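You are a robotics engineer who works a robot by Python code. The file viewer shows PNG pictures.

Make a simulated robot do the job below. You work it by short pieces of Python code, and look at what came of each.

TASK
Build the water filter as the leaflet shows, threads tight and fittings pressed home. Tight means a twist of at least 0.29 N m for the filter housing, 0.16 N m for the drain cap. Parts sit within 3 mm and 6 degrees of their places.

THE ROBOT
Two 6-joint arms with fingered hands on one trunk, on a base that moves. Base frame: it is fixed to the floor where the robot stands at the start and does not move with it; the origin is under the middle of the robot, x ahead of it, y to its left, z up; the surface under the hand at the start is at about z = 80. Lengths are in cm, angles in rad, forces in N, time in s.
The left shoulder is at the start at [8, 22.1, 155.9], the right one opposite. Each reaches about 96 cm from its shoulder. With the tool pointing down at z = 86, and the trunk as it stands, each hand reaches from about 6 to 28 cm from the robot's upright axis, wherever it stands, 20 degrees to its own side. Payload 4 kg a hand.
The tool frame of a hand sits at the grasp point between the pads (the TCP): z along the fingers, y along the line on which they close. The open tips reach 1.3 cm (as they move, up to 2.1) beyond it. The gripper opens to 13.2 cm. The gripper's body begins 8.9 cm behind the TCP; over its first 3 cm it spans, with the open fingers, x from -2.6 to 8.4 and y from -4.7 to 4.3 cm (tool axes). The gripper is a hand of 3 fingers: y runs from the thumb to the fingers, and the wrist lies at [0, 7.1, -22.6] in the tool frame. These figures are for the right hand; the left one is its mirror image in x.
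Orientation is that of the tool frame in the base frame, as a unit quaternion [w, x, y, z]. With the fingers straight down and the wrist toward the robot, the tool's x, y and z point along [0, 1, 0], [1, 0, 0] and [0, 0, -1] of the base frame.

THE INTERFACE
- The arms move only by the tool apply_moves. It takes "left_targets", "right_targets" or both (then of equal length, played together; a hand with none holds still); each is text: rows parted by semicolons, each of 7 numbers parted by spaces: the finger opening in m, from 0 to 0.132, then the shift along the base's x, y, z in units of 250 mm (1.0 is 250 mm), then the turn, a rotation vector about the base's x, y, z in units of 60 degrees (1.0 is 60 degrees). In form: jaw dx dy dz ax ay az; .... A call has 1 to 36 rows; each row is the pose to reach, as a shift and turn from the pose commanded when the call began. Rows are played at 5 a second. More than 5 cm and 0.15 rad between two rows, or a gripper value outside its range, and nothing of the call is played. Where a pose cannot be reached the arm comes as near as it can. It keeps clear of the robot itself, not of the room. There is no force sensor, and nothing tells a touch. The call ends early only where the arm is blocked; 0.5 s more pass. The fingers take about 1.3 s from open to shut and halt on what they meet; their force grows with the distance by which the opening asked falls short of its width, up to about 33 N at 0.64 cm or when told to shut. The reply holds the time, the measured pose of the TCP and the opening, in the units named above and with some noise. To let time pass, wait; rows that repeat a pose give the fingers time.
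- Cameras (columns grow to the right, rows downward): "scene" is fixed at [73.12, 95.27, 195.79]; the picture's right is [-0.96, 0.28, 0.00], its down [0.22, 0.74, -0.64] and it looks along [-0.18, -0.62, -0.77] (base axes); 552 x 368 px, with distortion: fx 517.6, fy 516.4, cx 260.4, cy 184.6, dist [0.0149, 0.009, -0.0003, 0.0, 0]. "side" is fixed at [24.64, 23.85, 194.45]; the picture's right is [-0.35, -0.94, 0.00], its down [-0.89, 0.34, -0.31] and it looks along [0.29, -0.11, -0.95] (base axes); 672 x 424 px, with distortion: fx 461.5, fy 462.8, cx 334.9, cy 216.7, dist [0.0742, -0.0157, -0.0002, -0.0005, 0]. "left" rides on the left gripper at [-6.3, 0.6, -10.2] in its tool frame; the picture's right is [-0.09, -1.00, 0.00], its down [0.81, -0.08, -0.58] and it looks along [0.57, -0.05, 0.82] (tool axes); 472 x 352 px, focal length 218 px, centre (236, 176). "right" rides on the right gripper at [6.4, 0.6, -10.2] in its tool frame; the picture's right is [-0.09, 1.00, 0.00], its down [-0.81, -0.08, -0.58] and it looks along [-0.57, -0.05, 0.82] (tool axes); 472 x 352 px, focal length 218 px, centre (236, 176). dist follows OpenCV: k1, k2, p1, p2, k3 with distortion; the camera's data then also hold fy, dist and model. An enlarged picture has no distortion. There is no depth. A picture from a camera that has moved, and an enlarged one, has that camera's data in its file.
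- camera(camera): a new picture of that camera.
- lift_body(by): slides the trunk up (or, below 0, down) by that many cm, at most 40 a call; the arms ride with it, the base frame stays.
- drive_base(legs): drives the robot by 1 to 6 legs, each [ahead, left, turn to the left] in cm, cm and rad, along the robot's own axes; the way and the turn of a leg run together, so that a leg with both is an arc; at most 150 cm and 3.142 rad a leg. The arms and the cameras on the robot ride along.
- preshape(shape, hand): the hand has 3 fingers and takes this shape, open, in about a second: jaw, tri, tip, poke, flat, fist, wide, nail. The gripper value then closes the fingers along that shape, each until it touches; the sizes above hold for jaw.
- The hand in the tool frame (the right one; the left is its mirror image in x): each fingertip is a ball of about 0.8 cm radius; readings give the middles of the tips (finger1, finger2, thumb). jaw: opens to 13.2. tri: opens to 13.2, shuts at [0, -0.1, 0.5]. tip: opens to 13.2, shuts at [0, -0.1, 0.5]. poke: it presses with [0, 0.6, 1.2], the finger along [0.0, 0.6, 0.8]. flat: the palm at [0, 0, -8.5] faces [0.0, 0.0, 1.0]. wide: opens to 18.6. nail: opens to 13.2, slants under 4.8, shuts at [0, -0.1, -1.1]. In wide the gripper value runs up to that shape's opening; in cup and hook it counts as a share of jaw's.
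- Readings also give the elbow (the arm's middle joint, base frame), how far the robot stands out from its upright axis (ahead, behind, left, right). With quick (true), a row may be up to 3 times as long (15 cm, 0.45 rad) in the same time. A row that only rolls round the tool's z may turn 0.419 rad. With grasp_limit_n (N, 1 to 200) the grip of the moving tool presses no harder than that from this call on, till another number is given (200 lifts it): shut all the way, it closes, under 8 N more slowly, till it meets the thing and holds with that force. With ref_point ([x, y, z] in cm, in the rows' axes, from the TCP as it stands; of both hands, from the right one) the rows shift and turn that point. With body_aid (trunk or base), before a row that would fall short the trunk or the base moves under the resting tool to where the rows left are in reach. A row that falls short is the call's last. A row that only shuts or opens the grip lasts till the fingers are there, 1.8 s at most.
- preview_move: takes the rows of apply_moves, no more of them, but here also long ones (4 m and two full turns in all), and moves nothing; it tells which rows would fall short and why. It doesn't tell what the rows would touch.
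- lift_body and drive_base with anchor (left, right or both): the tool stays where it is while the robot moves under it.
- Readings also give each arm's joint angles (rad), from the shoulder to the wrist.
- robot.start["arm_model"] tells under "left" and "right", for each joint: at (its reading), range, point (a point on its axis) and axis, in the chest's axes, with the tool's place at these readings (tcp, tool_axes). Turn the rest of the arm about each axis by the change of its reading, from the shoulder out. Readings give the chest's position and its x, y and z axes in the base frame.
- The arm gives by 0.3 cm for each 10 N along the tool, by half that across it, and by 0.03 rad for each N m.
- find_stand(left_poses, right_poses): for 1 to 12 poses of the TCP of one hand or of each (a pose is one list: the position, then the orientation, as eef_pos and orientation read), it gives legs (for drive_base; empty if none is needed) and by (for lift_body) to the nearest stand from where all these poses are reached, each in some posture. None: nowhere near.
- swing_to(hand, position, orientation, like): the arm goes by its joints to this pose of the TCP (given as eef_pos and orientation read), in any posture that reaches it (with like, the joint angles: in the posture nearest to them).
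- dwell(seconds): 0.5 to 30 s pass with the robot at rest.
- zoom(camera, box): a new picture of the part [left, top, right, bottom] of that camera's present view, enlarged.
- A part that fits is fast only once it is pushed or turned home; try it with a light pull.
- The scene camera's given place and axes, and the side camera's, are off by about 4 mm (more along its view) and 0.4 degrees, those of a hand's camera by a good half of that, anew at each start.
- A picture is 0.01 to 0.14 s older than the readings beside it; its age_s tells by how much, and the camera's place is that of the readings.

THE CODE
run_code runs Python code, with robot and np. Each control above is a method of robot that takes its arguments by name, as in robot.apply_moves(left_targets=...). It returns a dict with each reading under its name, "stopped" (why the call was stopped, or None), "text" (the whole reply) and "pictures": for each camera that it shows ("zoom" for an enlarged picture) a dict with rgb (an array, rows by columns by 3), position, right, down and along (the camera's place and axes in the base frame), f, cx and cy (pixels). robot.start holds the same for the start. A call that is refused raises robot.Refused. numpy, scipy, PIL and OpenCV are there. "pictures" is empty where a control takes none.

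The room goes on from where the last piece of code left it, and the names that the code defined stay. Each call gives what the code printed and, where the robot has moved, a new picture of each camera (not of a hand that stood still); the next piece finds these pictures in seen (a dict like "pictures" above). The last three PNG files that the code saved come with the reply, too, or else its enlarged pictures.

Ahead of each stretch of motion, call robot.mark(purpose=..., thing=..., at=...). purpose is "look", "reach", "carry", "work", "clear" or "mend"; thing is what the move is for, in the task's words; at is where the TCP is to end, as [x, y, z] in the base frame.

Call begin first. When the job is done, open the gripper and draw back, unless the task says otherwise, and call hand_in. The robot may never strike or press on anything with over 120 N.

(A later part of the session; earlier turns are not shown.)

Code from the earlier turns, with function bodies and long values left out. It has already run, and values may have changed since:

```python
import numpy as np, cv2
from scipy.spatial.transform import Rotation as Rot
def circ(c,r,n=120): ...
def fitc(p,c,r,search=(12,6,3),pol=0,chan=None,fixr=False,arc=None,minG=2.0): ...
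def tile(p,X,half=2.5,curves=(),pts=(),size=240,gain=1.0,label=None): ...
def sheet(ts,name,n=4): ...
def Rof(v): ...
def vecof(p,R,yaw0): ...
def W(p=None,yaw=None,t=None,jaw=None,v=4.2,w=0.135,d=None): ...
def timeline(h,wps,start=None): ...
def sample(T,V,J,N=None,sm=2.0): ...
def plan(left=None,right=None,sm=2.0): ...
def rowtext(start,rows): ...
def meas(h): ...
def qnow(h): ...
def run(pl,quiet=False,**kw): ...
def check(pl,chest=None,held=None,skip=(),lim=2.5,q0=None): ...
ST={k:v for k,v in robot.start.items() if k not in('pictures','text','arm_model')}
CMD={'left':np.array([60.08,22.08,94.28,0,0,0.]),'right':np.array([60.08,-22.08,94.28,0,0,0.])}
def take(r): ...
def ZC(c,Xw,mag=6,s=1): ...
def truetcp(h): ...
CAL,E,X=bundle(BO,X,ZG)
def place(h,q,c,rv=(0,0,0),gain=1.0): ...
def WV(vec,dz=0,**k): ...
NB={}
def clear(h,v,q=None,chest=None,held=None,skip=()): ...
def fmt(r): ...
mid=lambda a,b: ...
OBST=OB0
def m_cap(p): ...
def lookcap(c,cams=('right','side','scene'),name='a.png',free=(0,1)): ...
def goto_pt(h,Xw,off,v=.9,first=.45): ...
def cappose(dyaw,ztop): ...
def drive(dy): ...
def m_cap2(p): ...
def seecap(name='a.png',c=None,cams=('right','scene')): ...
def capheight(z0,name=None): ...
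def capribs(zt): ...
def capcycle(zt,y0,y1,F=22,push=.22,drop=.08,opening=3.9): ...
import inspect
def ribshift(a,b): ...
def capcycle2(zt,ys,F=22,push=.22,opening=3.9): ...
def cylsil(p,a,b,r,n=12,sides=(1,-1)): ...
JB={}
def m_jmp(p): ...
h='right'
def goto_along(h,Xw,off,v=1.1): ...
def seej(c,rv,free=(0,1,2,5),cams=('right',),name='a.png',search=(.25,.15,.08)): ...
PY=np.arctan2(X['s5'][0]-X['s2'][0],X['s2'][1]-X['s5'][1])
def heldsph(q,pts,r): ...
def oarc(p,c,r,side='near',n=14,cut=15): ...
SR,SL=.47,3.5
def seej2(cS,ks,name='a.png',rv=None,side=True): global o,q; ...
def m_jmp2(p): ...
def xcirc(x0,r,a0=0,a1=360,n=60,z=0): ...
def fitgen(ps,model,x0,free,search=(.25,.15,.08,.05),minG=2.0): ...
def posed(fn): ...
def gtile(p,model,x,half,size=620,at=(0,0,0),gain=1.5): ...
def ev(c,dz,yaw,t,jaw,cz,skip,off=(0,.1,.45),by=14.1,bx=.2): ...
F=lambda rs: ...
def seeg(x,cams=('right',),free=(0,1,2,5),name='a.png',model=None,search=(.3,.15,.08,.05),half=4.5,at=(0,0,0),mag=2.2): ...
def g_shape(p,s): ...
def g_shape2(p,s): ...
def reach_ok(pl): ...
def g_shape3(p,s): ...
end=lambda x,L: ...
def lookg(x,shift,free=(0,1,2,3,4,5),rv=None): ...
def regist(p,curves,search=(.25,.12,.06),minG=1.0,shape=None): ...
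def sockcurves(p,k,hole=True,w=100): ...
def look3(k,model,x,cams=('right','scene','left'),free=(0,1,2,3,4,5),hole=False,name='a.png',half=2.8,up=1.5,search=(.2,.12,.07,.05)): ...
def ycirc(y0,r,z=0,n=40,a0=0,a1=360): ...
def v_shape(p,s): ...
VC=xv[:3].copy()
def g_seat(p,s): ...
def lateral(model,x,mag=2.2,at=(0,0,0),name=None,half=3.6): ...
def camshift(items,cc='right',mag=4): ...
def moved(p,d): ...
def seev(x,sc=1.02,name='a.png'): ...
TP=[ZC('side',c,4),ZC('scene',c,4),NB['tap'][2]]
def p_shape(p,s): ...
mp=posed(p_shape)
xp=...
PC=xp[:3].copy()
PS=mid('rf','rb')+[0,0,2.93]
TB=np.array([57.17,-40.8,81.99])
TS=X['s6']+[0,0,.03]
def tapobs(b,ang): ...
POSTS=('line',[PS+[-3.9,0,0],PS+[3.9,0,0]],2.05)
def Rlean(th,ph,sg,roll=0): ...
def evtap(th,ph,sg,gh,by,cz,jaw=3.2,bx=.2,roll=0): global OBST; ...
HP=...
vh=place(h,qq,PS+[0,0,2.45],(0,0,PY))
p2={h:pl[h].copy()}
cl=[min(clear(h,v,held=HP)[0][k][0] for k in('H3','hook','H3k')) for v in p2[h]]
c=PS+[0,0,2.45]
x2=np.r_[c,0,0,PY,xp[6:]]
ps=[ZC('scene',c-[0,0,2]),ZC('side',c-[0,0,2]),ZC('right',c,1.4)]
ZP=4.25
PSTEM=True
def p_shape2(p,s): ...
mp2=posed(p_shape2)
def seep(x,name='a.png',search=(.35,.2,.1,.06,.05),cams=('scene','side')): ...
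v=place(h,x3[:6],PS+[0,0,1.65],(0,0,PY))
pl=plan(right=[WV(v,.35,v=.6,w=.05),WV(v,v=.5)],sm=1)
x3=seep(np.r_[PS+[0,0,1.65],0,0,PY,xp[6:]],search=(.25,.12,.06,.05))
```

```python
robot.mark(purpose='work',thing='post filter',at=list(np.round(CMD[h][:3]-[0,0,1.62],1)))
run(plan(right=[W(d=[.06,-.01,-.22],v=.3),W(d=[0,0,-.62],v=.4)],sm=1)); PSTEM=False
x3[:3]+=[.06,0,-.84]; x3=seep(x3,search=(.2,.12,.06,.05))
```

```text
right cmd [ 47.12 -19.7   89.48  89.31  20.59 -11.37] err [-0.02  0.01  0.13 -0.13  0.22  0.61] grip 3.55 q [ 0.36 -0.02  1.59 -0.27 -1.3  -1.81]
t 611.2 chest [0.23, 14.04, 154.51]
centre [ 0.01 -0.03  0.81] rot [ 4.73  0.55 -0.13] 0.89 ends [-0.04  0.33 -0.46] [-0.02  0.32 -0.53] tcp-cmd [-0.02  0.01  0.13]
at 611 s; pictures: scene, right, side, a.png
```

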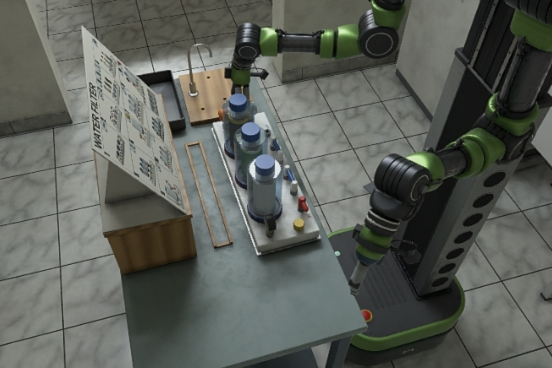

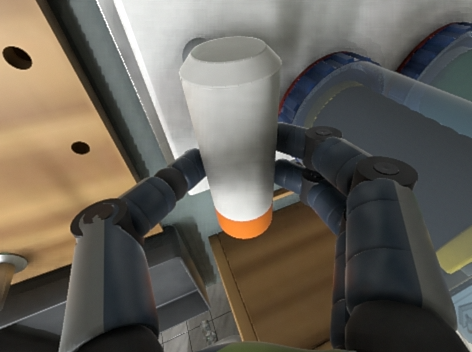

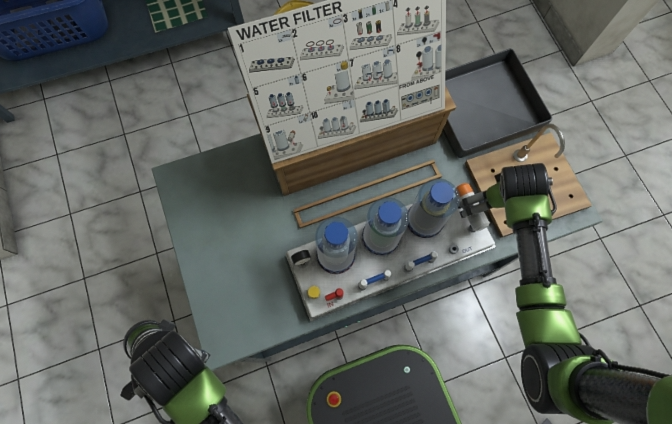

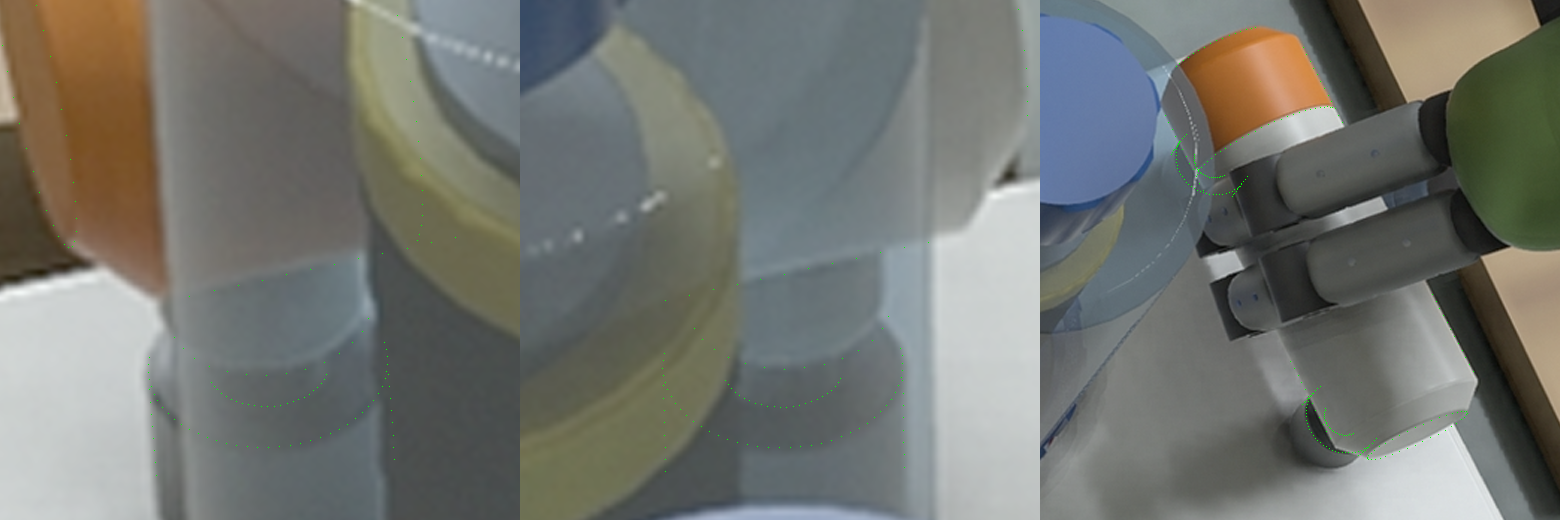

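```python
run(plan(right=[W(d=[0,0,-1.6],v=.4)],sm=1))
def seep2(x,**k):
    c=x[:3]; ps=[ZC(cc,c-[0,0,1.5]) for cc in('scene','side')]
    x,s=fitgen(ps,mp2,x,[0,1,2,4,5],search=(.2,.12,.06,.05),minG=.8)
    print('centre',x[:3]-PS,'rot',np.degrees(x[3:6]-[0,0,PY]),s,'tcp-cmd',meas(h)[:3]-CMD[h][:3],ST['right_fingertips'])
    sheet([tile(ps[0],X[k]+[0,0,1.2],2.2,size=520,gain=1.7) for k in('rb','rf')]+[tile(ps[1],c-[0,0,1.5],7,curves=mp2(ps[1],x),size=520,gain=1.3)],'a.png',3); return x
x3=seep2(np.r_[PS,0,0,PY,xp[6:]])
```

```text
right cmd [ 47.12 -19.7   87.88  89.31  20.59 -11.37] err [-0.03 -0.03  0.76  0.1   0.25 -0.16] grip 3.56 q [ 0.36 -0.02  1.55 -0.27 -1.25 -1.81]
t 612.5 chest [-0.0, 14.2, 154.55]
centre [-0.02 -0.04  0.03] rot [ 0.   -0.08  0.04] 0.9 tcp-cmd [-0.03 -0.03  0.76] [[1.2, 2.53, 0.54], [-1.16, 2.49, 0.52], [0.01, -2.54, 0.31]]
at 613 s; pictures: scene, right, side, a.png
```

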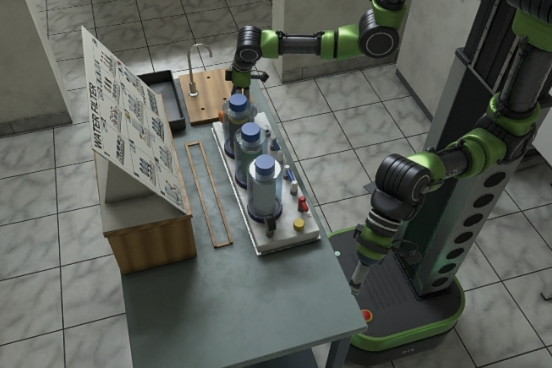

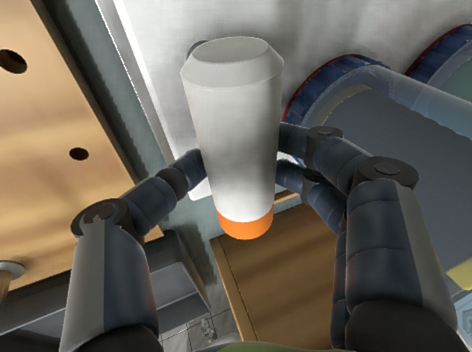

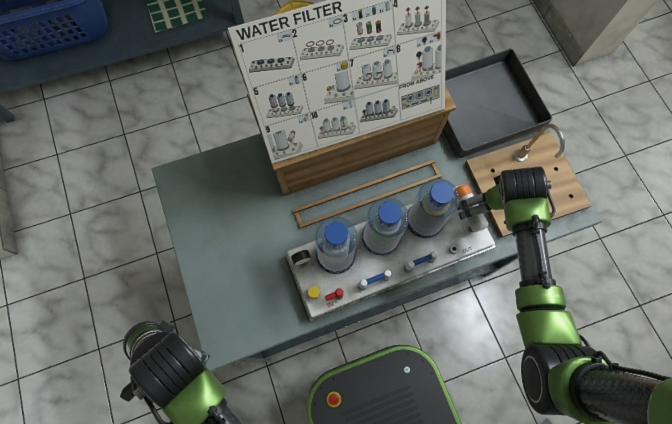

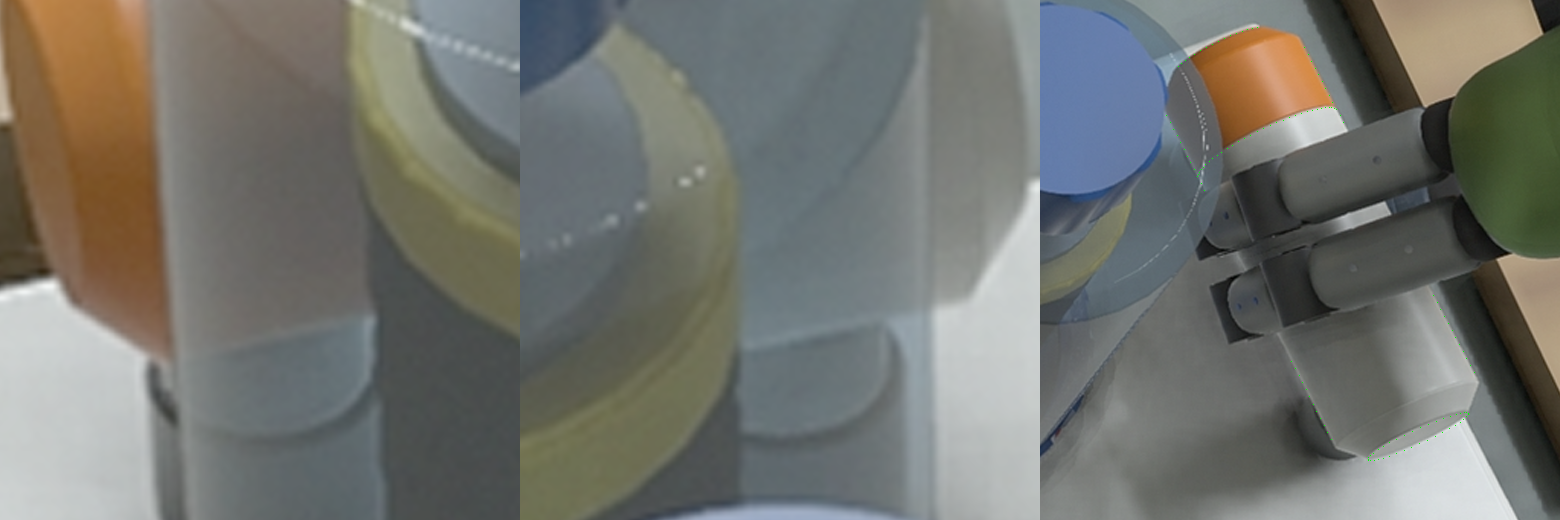

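```python
run(plan(right=[W(d=[0,0,1.0],v=.5)],sm=1))
x3=seep2(x3)
OBST['P']=POSTS
c=TB+[0,0,2.5]; T2=[ZC('scene',c),TP[0],NB['tap'][2]]
def t_shape(p,s):
    rb,zb,rp,rfl,R,za,ze=s[:7]; cp=p['position']
    o=cylsil(p,[0,0,1.2],[0,0,3.4],rb,12)+cylsil(p,[0,0,6],[0,0,14.5],rp,30)+[oarc(p,[0,0,.05],rfl,n=30,cut=10)]+cylsil(p,[-2*R,0,ze+.3],[-2*R,0,za-.2],rp,8)+[oarc(p,[-2*R,0,ze],rp-.02,n=10,cut=25)]
    return o
mt=posed(t_shape)
xt,s=fitgen([TP[0],TP[1],NB['tap'][2]],mt,[*TB,0,0,np.radians(-2.6),1.05,4,.5,1.78,3.5,15.3,13.5],[0,1,3,4,5,6,8,9,10,12]); print(np.round(xt,3),np.degrees(xt[3:6]),s)
zs=lambda p:[circ(xt[:3]+[0,0,z],xt[6],40) for z in(1,2,3,4)]
sheet([tile(p,c,3.5,curves=zs(p),size=620,gain=1.5) for p in T2],'b.png',3)
sheet([gtile(p,mt,xt,11,at=(-3,0,9),gain=1.3,size=800) for p in TP[:2]],'c.png',2)
```

```text
right cmd [ 47.12 -19.7   88.88  89.31  20.59 -11.37] err [-0.05  0.01 -0.06 -0.01  0.11  0.28] grip 3.48 q [ 0.36 -0.03  1.57 -0.27 -1.27 -1.81]
t 613.4 chest [0.07, 14.05, 154.48]
centre [-0.02 -0.03  0.04] rot [ 0.    0.03 -0.05] 0.91 tcp-cmd [-0.05  0.01 -0.06] [[1.25, 2.35, 0.47], [-1.29, 2.35, 0.58], [0.01, -2.54, 0.31]]
[ 57.16 -40.77  81.99   0.     0.    -0.02   1.04   4.     0.47   1.71   3.5   15.3   13.4 ] [ 0.08  0.04 -1.19] 0.9
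at 613 s; pictures: scene, side, a.png, b.png, c.png
```

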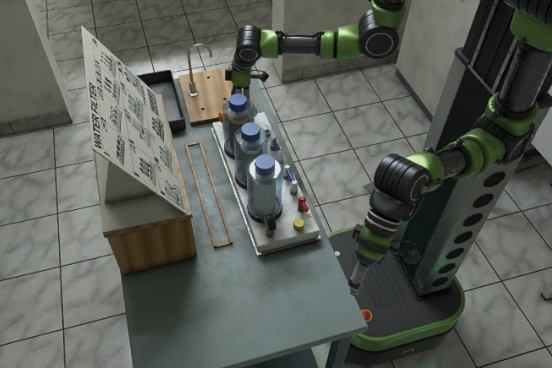

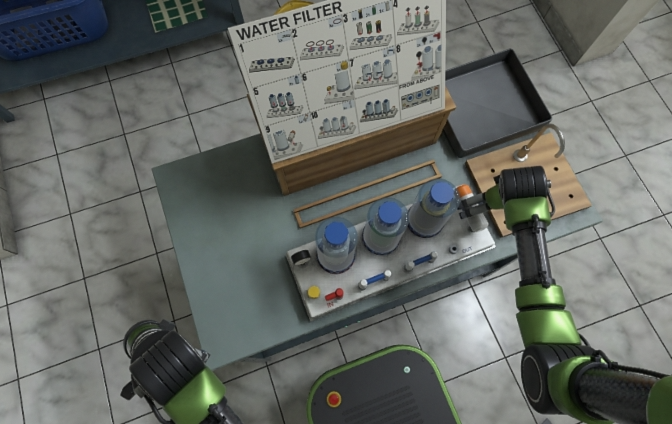

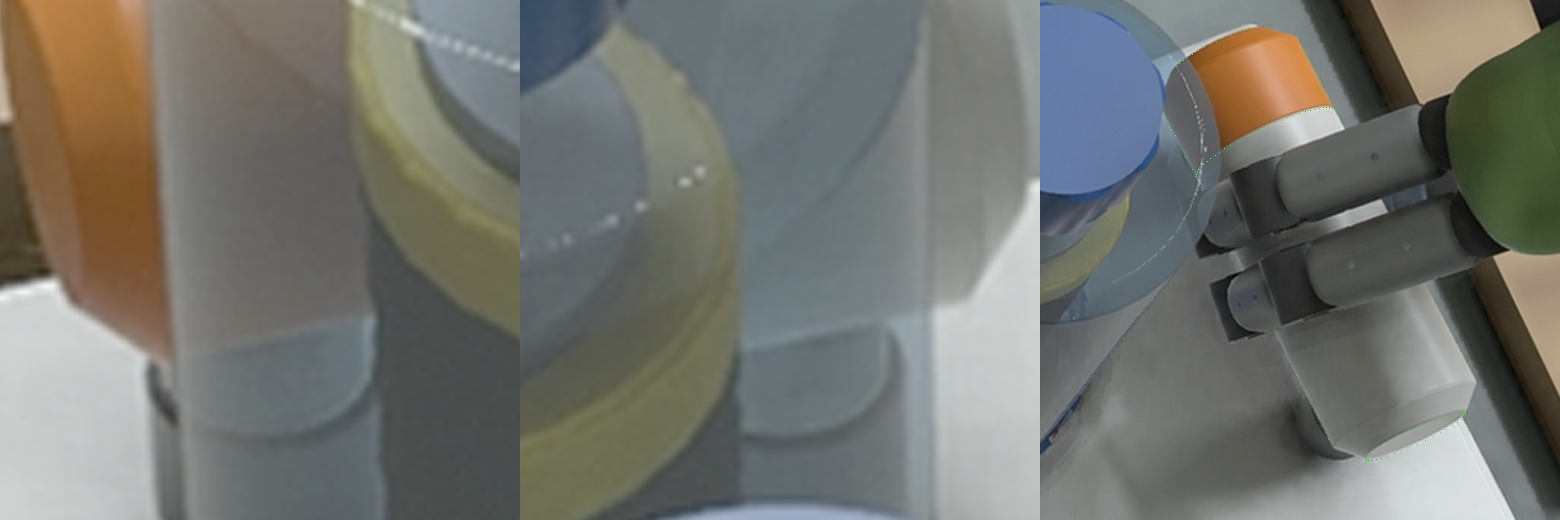

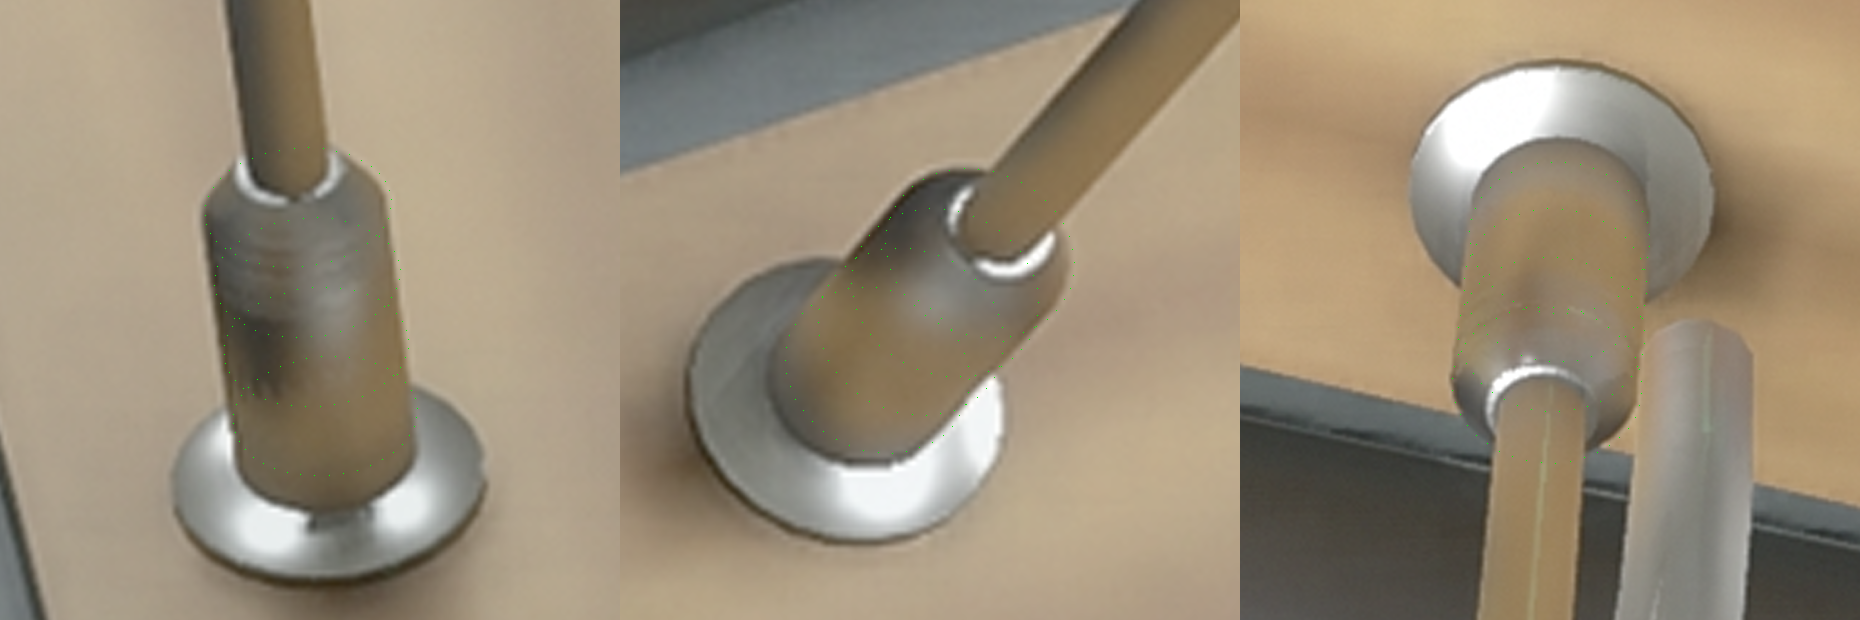

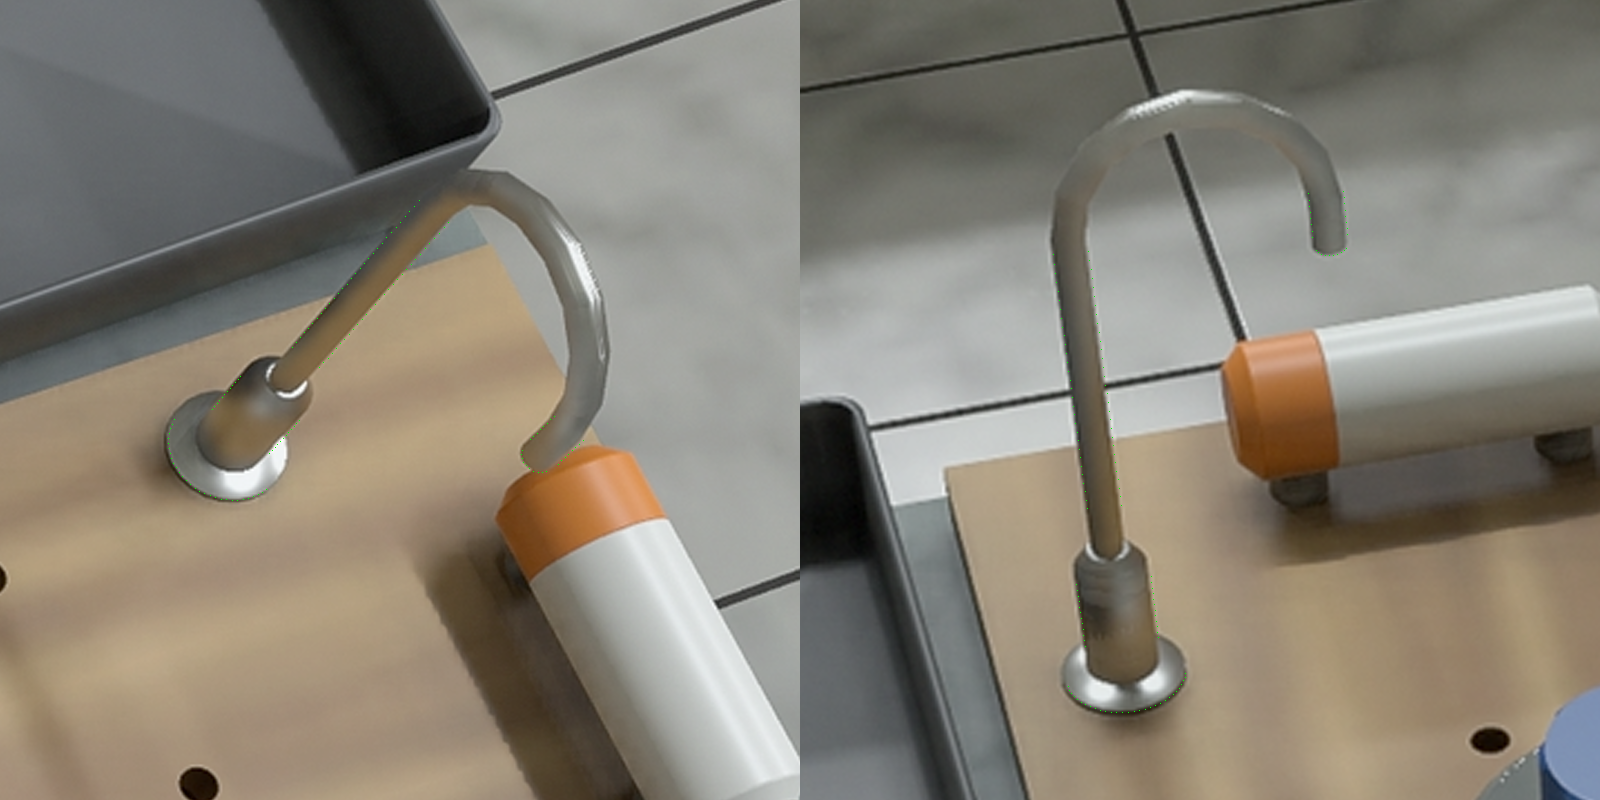

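```python
TB=xt[:3].copy(); OBST.update(tapobs(TB,178.8)); offT=np.array([0,.05,.35]); GH=2.6
def tappose(b,th,ph,sg=-1,gh=GH,yaw0=90):
    R=Rlean(th,ph,sg); return vecof(b+[0,0,gh]-R@offT,R,yaw0)
def prev(vs,shift=(0,0,0)):
    P=np.array([np.r_[v[:3]+np.array(shift),v[3:6],2.] for v in vs]); 
    r=robot.preview_move(right_targets=rowtext(h,P)); return r['text'].split('\n')[0][:330]
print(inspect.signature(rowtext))
for th,ph in((58,180),(58,168),(58,192),(58,204)):
    a=tappose(TB,th,ph-1.2); b=tappose(TS,th,ph+1.1); up=np.r_[0,0,2.4,0,0,0]
    r=evtap(th,ph-1.2,-1,GH,14.1,154.5)
    print(th,ph,np.round(a,1),np.round(b,1),r)
    print('  ',prev([CMD[h]+[-5,-10,6,0,0,0],a+[-5,0,3,0,0,0],a,a+up,b+[-1,-8,4,0,0,0],b+up,b,b-up*.4,b+[-8,0,3,0,0,0]]))
```

```text
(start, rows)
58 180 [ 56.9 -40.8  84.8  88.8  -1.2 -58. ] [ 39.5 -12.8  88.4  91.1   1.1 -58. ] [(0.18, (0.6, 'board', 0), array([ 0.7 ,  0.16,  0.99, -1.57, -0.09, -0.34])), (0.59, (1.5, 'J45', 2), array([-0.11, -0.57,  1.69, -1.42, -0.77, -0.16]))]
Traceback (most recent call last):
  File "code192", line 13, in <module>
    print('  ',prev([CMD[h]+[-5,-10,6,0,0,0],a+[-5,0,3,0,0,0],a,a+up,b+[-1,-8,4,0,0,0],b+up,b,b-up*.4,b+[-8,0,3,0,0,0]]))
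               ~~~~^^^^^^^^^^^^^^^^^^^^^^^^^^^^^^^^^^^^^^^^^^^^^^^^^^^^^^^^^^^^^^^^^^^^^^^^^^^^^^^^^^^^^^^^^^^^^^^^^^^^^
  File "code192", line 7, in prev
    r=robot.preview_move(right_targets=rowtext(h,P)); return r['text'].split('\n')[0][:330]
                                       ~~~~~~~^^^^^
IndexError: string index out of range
at 613 s; pictures: none, as the robot has not moved
```

```python
def prev(vs,shift=(0,0,0)):
    P=np.array([np.r_[v[:3]+np.array(shift),v[3:6],2.] for v in vs]); 
    r=robot.preview_move(right_targets=rowtext(CMD[h],P)); return r['text'].split('\n')[0][:330]
for th,ph in((58,180),(58,168),(58,192),(58,204)):
    a=tappose(TB,th,ph-1.2); b=tappose(TS,th,ph+1.1); up=np.r_[0,0,2.4,0,0,0]
    r=evtap(th,ph-1.2,-1,GH,14.1,154.5)
    print(th,ph,np.round(a,1),np.round(b,1),r)
    print('  ',prev([CMD[h]+[-5,-10,6,0,0,0],a+[-5,0,3,0,0,0],a,a+up,b+[-1,-8,4,0,0,0],b+up,b,b-up*.4,b+[-8,0,3,0,0,0]]))
```

```text
58 180 [ 56.9 -40.8  84.8  88.8  -1.2 -58. ] [ 39.5 -12.8  88.4  91.1   1.1 -58. ] [(0.18, (0.6, 'board', 0), array([ 0.7 ,  0.16,  0.99, -1.57, -0.09, -0.34])), (0.59, (1.5, 'J45', 2), array([-0.11, -0.57,  1.69, -1.42, -0.77, -0.16]))]
   right hand would fall short: row 3, 4, 5, 6, 7, 8, 9 (row 3: the arm can't take that pose from this posture; short by 5.6 cm and 0.0 rad; another posture of the arm reaches the last pose; with body_aid the robot looks for a place from which the rows are in reach)
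58 168 [ 56.9 -40.7  84.8  76.8 -13.2 -56.5] [ 39.5 -12.8  88.4  79.1 -11.  -57. ] [(0.49, (0.6, 'board', 0), array([ 0.59,  0.13,  1.02, -1.47, -0.38, -0.31])), (0.65, (0.7, 'J45', 3), array([-0.36, -0.51,  1.66, -1.27, -1.18, -0.08]))]
   right hand would fall short: row 5, 6, 7, 8, 9 (row 5: the arm would meet the robot's body; short by 7.0 cm and 0.0 rad; another posture of the arm reaches the last pose; with body_aid the robot looks for a place from which the rows are in reach)
58 192 [ 56.9 -40.9  84.8 100.8  10.9 -57. ] [ 39.5 -12.9  88.4 103.1  13.1 -56.5] [(0.29, (0.6, 'board', 0), array([ 0.8 ,  0.23,  0.9 ,  1.67, -0.19,  2.57])), (0.57, (1.8, 'hook', 31), array([ 0.25, -0.58,  1.69, -1.65, -0.26, -0.19]))]
   right hand would fall short: row 2, 3, 4, 5, 6, 7, 8, 9 (row 2: joint 6 at its end (1 is at the shoulder); short by 1.7 cm and 0.087 rad; no clear posture reaches the last pose from here; it does with the base 10.0 cm ahead and 0.0 to the left; it does with the tool turned by [-0.14, -0.035, -0.227] rad about the base axes; with
58 204 [ 56.9 -40.9  84.8 112.8  22.5 -53.5] [ 39.5 -13.   88.4 115.1  24.6 -52.5] None
   right hand would fall short: row 2, 3, 4, 5, 6, 7, 8, 9 (row 2: joint 6 at its end (1 is at the shoulder); short by 3.4 cm and 0.192 rad; no clear posture reaches the last pose from here; it does with the base 10.0 cm ahead and 0.0 to the left; it does with the tool turned by [-0.122, -0.052, -0.227] rad about the base axes; wit
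at 613 s; pictures: scene, side
```

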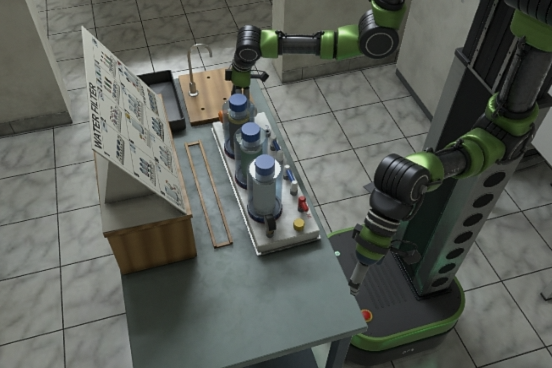

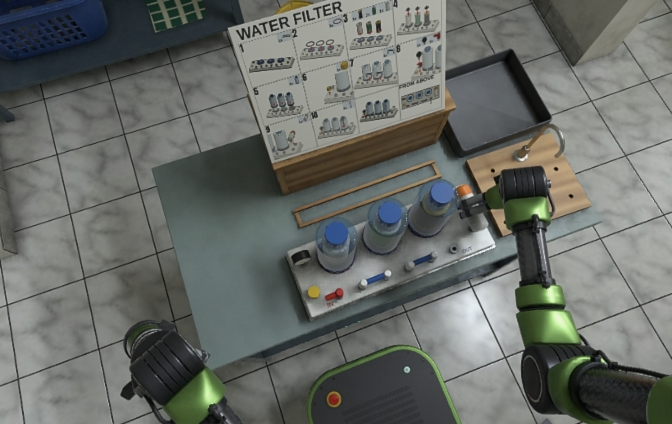

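```python
FLIP=False
for by in(7,0,-6):
  for cz in(154.5,150):
    for th,ph in((58,172),(58,180),(58,188)):
        a=tappose(TB,th,ph-1.2); b=tappose(TS,th,ph+1.1)
        r=evtap(th,ph-1.2,-1,GH,by,cz)
        if r is None: print(by,cz,th,ph,None); continue
        sh=np.array([0,14.05-by,154.5-cz])
        t=prev([CMD[h]+[-5,-10,6,0,0,0]-np.r_[sh,0,0,0],a+[-8,0,5,0,0,0],a,a+up,b+[-1,-8,4,0,0,0],b+up,b,b-up*.4,b+[-6,0,3,0,0,0]],sh)
        print(by,cz,th,ph,'pick',r[0][0],r[0][2],'place',r[1][0],r[1][1],r[1][2],t[:150])
```

```text
7 154.5 58 172 pick 0.67 [ 0.46  0.03  1.15 -1.41 -0.44 -0.35] place 0.59 (1.0, 'J45', 3) [-0.7  -0.45  1.63 -1.18 -1.42 -0.02] every row is in reach
7 154.5 58 180 pick 0.66 [ 0.55  0.03  1.15 -1.4  -0.24 -0.46] place 0.65 (1.5, 'J45', 2) [-0.61 -0.51  1.66 -1.26 -1.21 -0.07] right hand would fall short: row 5 (row 5: the arm would meet the robot's body; short by 10.1 cm and 0.017 rad; another posture of the arm reaches the
7 154.5 58 188 pick -0.03 [ 0.62  0.06  1.12 -0.94 -0.04 -1.  ] place 0.6 (1.7, 'hook', 31) [-0.45 -0.55  1.68 -1.35 -0.95 -0.13] right hand would fall short: row 3, 5, 6, 7, 8, 9 (row 3: joint 6 at its end (1 is at the shoulder); short by 3.6 cm and 0.017 rad; another posture of
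7 150 58 172 pick 0.93 [ 0.46 -0.03  1.36 -1.12 -0.49 -0.68] place 0.54 (1.0, 'J45', 3) [-0.7  -0.5   1.8  -1.16 -1.47 -0.14] every row is in reach
7 150 58 180 pick 0.92 [ 0.55 -0.03  1.36 -0.89 -0.3  -0.98] place 0.59 (1.5, 'J45', 2) [-0.6  -0.56  1.83 -1.22 -1.25 -0.19] right hand would fall short: row 5, 6, 7, 8, 9 (row 5: the arm would meet the robot's body; short by 11.9 cm and 0.017 rad; another posture of the arm
7 150 58 188 pick 0.9 [ 0.62 -0.    1.33 -0.2  -0.18 -1.74] place 0.54 (1.7, 'hook', 31) [-0.45 -0.61  1.85 -1.27 -0.98 -0.26] right hand would fall short: row 5, 6, 7, 8, 9 (row 5: the arm would meet the robot's body; short by 11.0 cm and 0.017 rad; another posture of the arm
0 154.5 58 172 pick 0.76 [ 0.27 -0.04  1.23 -1.38 -0.62 -0.31] place 0.37 (1.0, 'J45', 3) [-0.94 -0.33  1.55 -1.09 -1.64  0.03] every row is in reach
0 154.5 58 180 pick 0.78 [ 0.36 -0.05  1.24 -1.39 -0.41 -0.39] place 0.53 (1.5, 'J45', 2) [-0.9  -0.39  1.59 -1.15 -1.48 -0.02] every row is in reach
0 154.5 58 188 pick 0.77 [ 0.45 -0.05  1.23 -1.34 -0.2  -0.53] place 0.7 (1.7, 'hook', 31) [-0.83 -0.45  1.63 -1.22 -1.29 -0.07] every row is in reach
0 150 58 172 pick 1.01 [ 0.27 -0.1   1.43 -1.19 -0.66 -0.54] place 0.31 (1.0, 'J45', 3) [-0.94 -0.37  1.72 -1.1  -1.7  -0.08] every row is in reach
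0 150 58 180 pick 1.02 [ 0.36 -0.11  1.44 -1.09 -0.46 -0.72] place 0.47 (1.5, 'J45', 2) [-0.9  -0.44  1.77 -1.15 -1.53 -0.13] every row is in reach
0 150 58 188 pick 1.01 [ 0.45 -0.1   1.43 -0.8  -0.27 -1.08] place 0.65 (1.7, 'hook', 31) [-0.83 -0.5   1.8  -1.19 -1.33 -0.19] every row is in reach
-6 154.5 58 172 pick 0.8 [ 0.08 -0.07  1.26 -1.35 -0.79 -0.25] place 0.25 (1.0, 'J45', 3) [-1.07 -0.2   1.45 -1.05 -1.76  0.07] every row is in reach
-6 154.5 58 180 pick 0.83 [ 0.17 -0.1   1.29 -1.38 -0.58 -0.33] place 0.38 (1.5, 'J45', 2) [-1.05 -0.27  1.51 -1.1  -1.62  0.01] every row is in reach
-6 154.5 58 188 pick 0.84 [ 0.27 -0.1   1.29 -1.38 -0.37 -0.42] place 0.54 (1.7, 'hook', 31) [-1.02 -0.34  1.56 -1.16 -1.47 -0.05] every row is in reach
-6 150 58 172 pick 1.03 [ 0.08 -0.13  1.46 -1.22 -0.83 -0.45] place 0.18 (1.0, 'J45', 3) [-1.07 -0.24  1.62 -1.07 -1.82 -0.05] right hand would fall short: row 9 (row 9: joint 5 at its end (1 is at the shoulder); short by 0.8 cm and 0.0 rad; no clear posture reaches the last p
-6 150 58 180 pick 1.0 [ 0.17 -0.15  1.48 -1.18 -0.62 -0.57] place 0.32 (1.5, 'J45', 2) [-1.05 -0.32  1.68 -1.11 -1.68 -0.11] every row is in reach
-6 150 58 188 pick 1.0 [ 0.27 -0.16  1.49 -1.06 -0.41 -0.77] place 0.49 (1.7, 'hook', 31) [-1.02 -0.38  1.73 -1.15 -1.52 -0.16] every row is in reach
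at 613 s; pictures: scene, side
```

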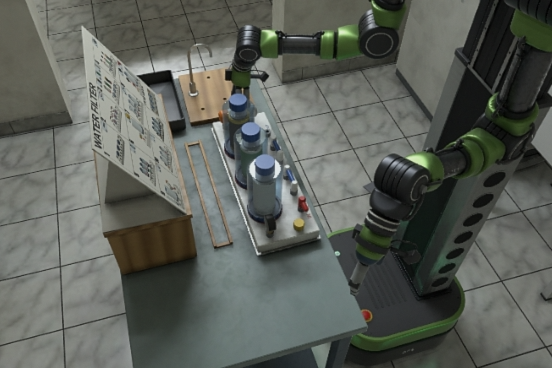

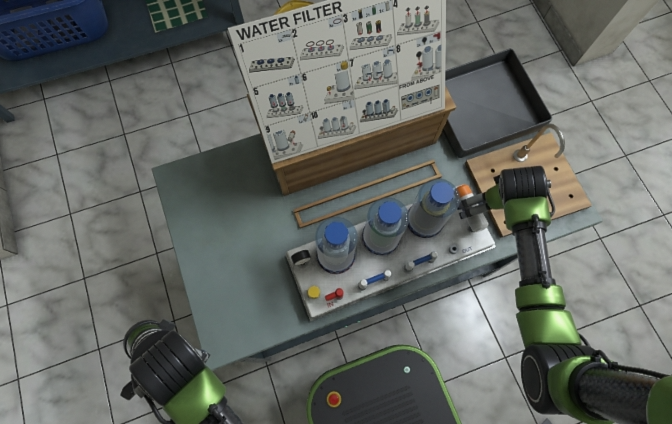

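```python
c0=CMD[h].copy(); c0[2]-=.2; st=np.r_[c0,4.9]; z0=Rof(c0)[:,2]
wps=[W(c0[:3]-z0*2.5,v=1.6),W(c0[:3]-z0*4.8+[-.5,-.3,0],v=2.4),W([42.5,-24.5,94.5],89,(12,-22),jaw=3.4,v=2.8)]
pl={h:sample(*timeline(h,wps,st))}; check(pl,lim=3); print(reach_ok(pl)); print([round(clear(h,v)[0]['P'][0],2) for v in pl[h]],[round(clear(h,v)[0]['H3'][0],2) for v in pl[h]], clear(h,st)[0]['H3'])
for dy in(0,-5,-10,-15,-17):
    for hh,v in(('right',pl[h][-1].copy()),('left',np.r_[CMD['left'],7.2])):
        v[1]+=dy; c,_=clear(hh,v,qnow(hh) if hh=='left' else None,np.array(ST['chest position'])+[0,dy,0]); k=min(c,key=lambda k:c[k][0]); print(dy,hh,k,round(c[k][0],1),end=' | ')
    print()
```

```text
right rows 7 ikerr 0.00 margin 0.67 (row 3 joint 4) maxdq 0.09 qend [ 0.49 -0.22  1.88 -0.31 -1.15 -1.86] {'plate': (2.4, 0, 20), 'H3': (1.1, 0, 14), 'P': (0.3, 0, 20)}
arm-arm 25.6
True
[np.float64(0.34), np.float64(0.41), np.float64(1.03), np.float64(1.61), np.float64(2.38), np.float64(3.14), np.float64(3.36)] [np.float64(1.14), np.float64(1.57), np.float64(2.31), np.float64(4.07), np.float64(5.76), np.float64(7.2), np.float64(7.52)] (np.float64(1.0507608847761527), 14)
0 right P 3.4 | 0 left table 22.6 | 
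-5 right P 6.4 | -5 left table 22.6 | 
-10 right hook 6.9 | -10 left G 20.3 | 
-15 right hook 6.0 | -15 left H1 16.4 | 
-17 right hook 5.2 | -17 left H1 14.9 |
at 613 s; pictures: scene, side
```

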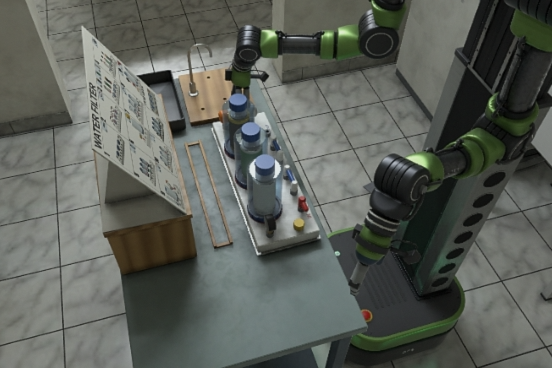

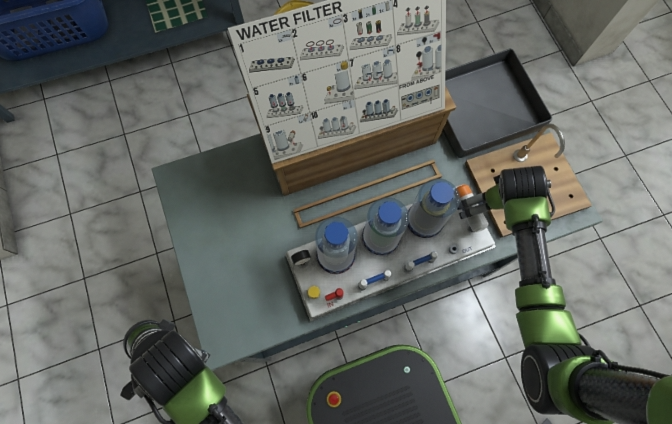

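```python
robot.mark(purpose='clear',thing='post filter',at=[42.5,-24.5,94.5])
run({h:np.array([st])},quiet=True); run(pl,quiet=True)
vT=tappose(TB,58,178.8)
robot.mark(purpose='reach',thing='tap',at=list(np.round(vT[:3],1)))
drive(-15)
print('tcp-cmd',truetcp(h)-CMD[h][:3])
ps=[ZC(cc,PS-[0,0,1]) for cc in('scene','side')]; xs,s=fitgen(ps,mp,np.r_[PS,0,0,PY,xp[6:]],[0,1,2,4,5],search=(.2,.1,.06),minG=1); print('post',xs[:3]-PS,np.degrees(xs[3:6]-[0,0,PY]),s)
sheet([gtile(p,mp,xs,7,at=(0,0,-1)) for p in ps],'b.png',2)
```

```text
[ 0.14 13.83 -0.  ] [ 0.24 -1.2  -0.  ] None [[1.0, -0.0023, -0.001], [0.0023, 1.0, 0.0018], [0.001, -0.0018, 1.0]]
left cmd [  38.17   35.08  104.   -139.1     0.      0.  ] err [-0.06 -0.64 -0.18 -0.19  0.1  -0.05] grip 7.24 q [ 0.36 -0.29  2.23 -0.23 -1.28 -2.8 ]
right cmd [ 42.6  -39.53  94.5   89.    12.   -22.  ] err [-0.03 -0.6   0.04 -0.06 -0.08  0.3 ] grip 3.42 q [ 0.5  -0.23  1.89 -0.3  -1.15 -1.87]
t 618.2 chest [0.06, -1.48, 154.5]
tcp-cmd [-0.19 -0.58  0.03]
post [-0.03 -0.02  0.07] [ 0.    0.17 -0.04] 0.82
at 618 s; pictures: scene, right, left, side, b.png
```

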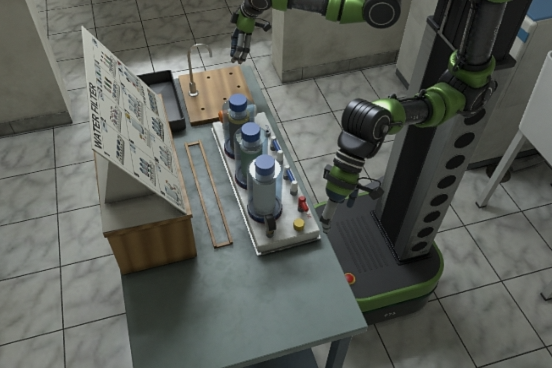

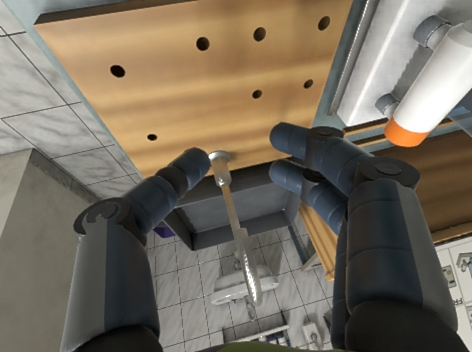

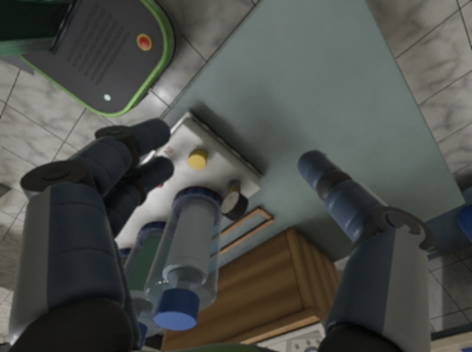

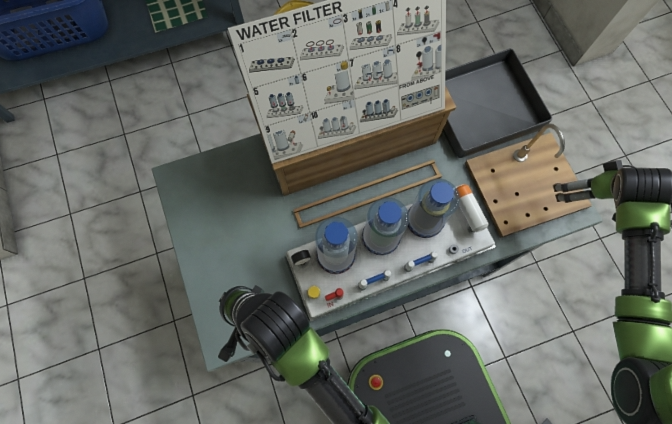

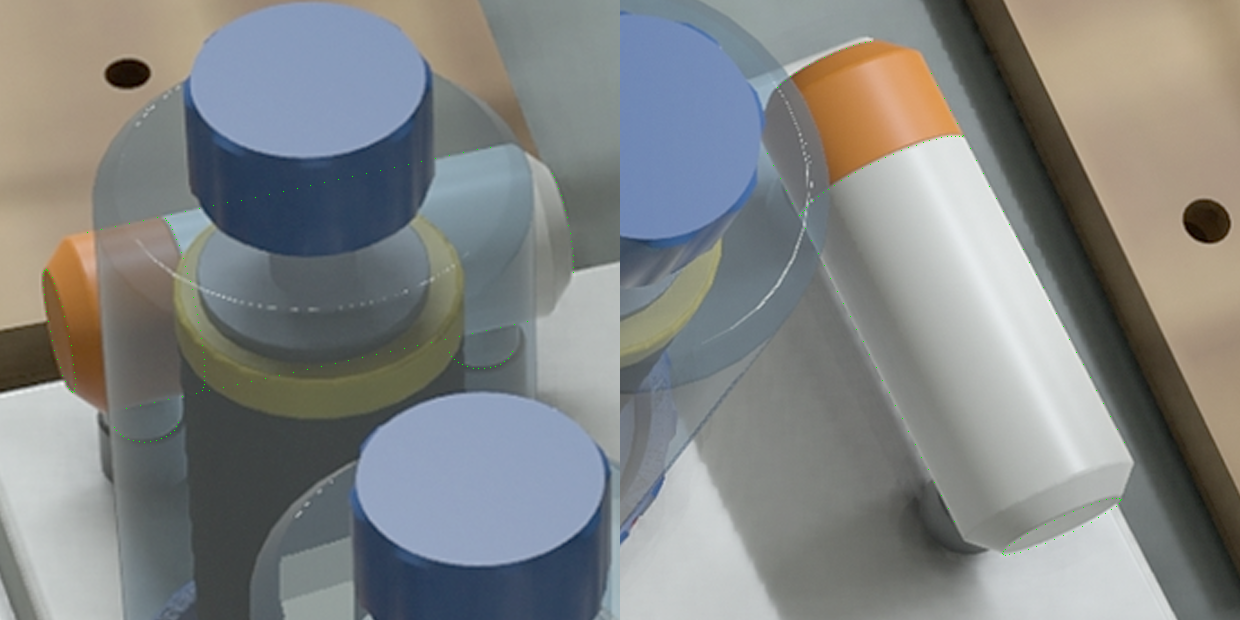

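```python
HOLES=[np.r_[JB[k][:2]+s*3*np.array([-np.sin(JB[k][5]),np.cos(JB[k][5])]),81.99] for k in('j1','j2') for s in(1,-1)]+[np.r_[VC[:2],81.99]]+[np.r_[PC[:2]+s*4*np.array([np.cos(xp[5]),np.sin(xp[5])]),81.99] for s in(1,-1)]
HR=[]
for c in HOLES[:4]+HOLES[5:]:
    try:
        cc,r,qq_,_=fitc(ZC('side',c),c,.55,search=(8,4,2),pol=1); HR.append(r); print(np.round(cc-c,2),round(r,2),qq_)
    except Exception as e: print(e)
REF2=[(c,(lambda c:lambda p:[circ(c,np.median(HR),40)])(c)) for c in HOLES]
d,s,_=camshift(REF2); print(d,s,'true-cmd',truetcp(h)+d-CMD[h][:3])
e=truetcp(h)+d-CMD[h][:3]; CMD[h][:3]+=e; CMD['left'][:2]+=e[:2]
ph=vT.copy(); ph[:3]-=Rof(vT)[:,2]*5.2
mid1=vT.copy(); mid1[:3]-=Rof(vT)[:,2]*10
wps=[W([45.5,-40.5,91.3],89,(4,-43),jaw=3.4,v=2.5),WV(mid1,v=2.5),WV(ph,v=2)]
pl=plan(right=wps); check(pl,lim=3.5); print(reach_ok(pl)); print([round(clear(h,v)[0]['hook'][0],2) for v in pl[h]])
```

```text
[0.08 0.04 0.  ] 0.57 1.0
[0.04 0.07 0.  ] 0.57 1.0
[0.07 0.05 0.  ] 0.57 1.0
[0.05 0.09 0.  ] 0.57 1.0
[-0.01  0.07  0.  ] 0.57 1.0
[-0.16 -0.2   0.  ] 0.99 0.15833333333333333
[ 0.09  0.06 -0.01] 0.97 true-cmd [-0.1  -0.51  0.02]
right rows 10 ikerr 0.00 margin 0.69 (row 0 joint 2) maxdq 0.44 qend [ 0.36 -0.16  1.3  -1.49 -0.4  -0.29] {'board': (3.3, 9, 0), 'tap': (2.8, 9, 10), 'hook': (3.0, 9, 10)}
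arm-arm 24.1
True
[np.float64(5.57), np.float64(5.0), np.float64(4.46), np.float64(4.15), np.float64(3.9), np.float64(3.83), np.float64(4.11), np.float64(4.02), np.float64(3.19), np.float64(2.96)]
at 618 s; pictures: scene, side, 1445_zoom.png, 1446_zoom.png, 1447_zoom.png
```

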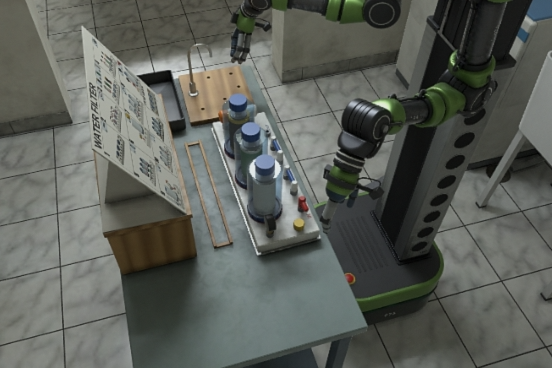

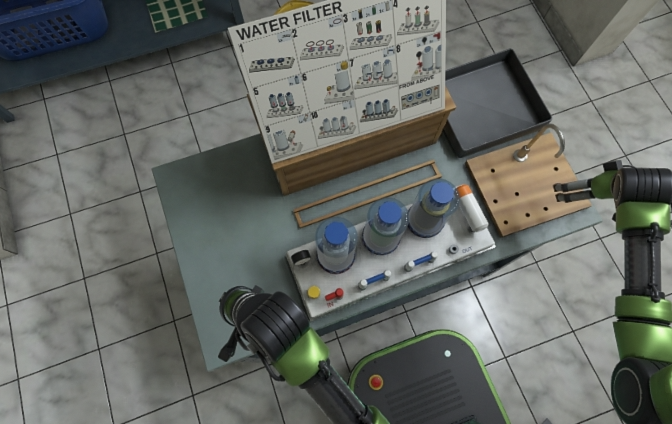

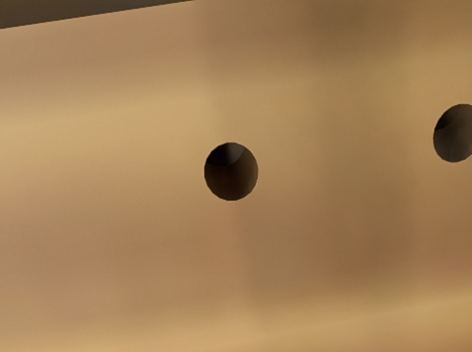

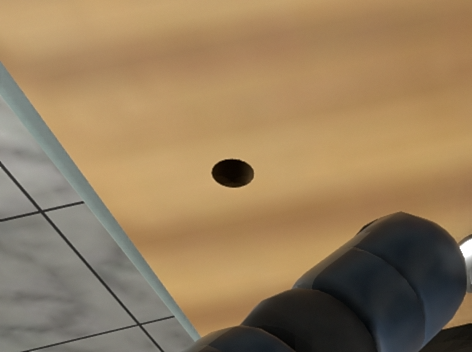

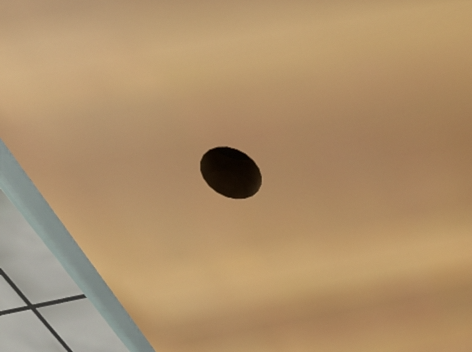

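```python
wps=[W([45.5,-40.5,91.3],89,(4,-43),jaw=3.4,v=2.5,w=.1),WV(mid1,v=2.2,w=.08),WV(ph,v=2)]
pl=plan(right=wps); check(pl,lim=3.5); assert reach_ok(pl); run(pl)
def t_hand(p,s):
    rb,zb,rp,rfl,R,za,ze=s[:7]; D=np.linalg.norm(p['position'])
    if D>30: return t_shape(p,s)
    return cylsil(p,[0,0,.9],[0,0,3.8],rb+.01,16)+cylsil(p,[0,0,5.2],[0,0,12],rp+.02,20)+[oarc(p,[0,0,.02],rfl+.05,n=24,cut=15)]
mt2=posed(t_hand)
d,o=lateral(mt2,xt,mag=1.3,at=(0,0,4),name='a.png',half=7); print('grip point',o+np.array([0,0,GH])@Rof(CMD[h]))
```

```text
right rows 12 ikerr 0.00 margin 0.69 (row 0 joint 2) maxdq 0.31 qend [ 0.36 -0.16  1.3  -1.49 -0.4  -0.29] {'board': (3.3, 11, 0), 'tap': (2.8, 11, 10), 'hook': (3.0, 11, 10)}
arm-arm 24.1
right cmd [ 52.45 -40.72  87.53  88.8   -1.21 -57.99] err [ 0.18  0.08  0.08 -0.24  0.01  0.2 ] grip 3.42 q [ 0.36 -0.17  1.32 -1.45 -0.4  -0.32]
t 620.9 chest [0.19, -1.35, 154.61]
seen shift [-0.   -0.02 -0.02] 0.82 in tool [ 2.43 -0.13  7.05] by cmd [2.2  0.05 6.93]
grip point [ 0.22 -0.13  5.67]
at 621 s; pictures: scene, right, side, a.png
```

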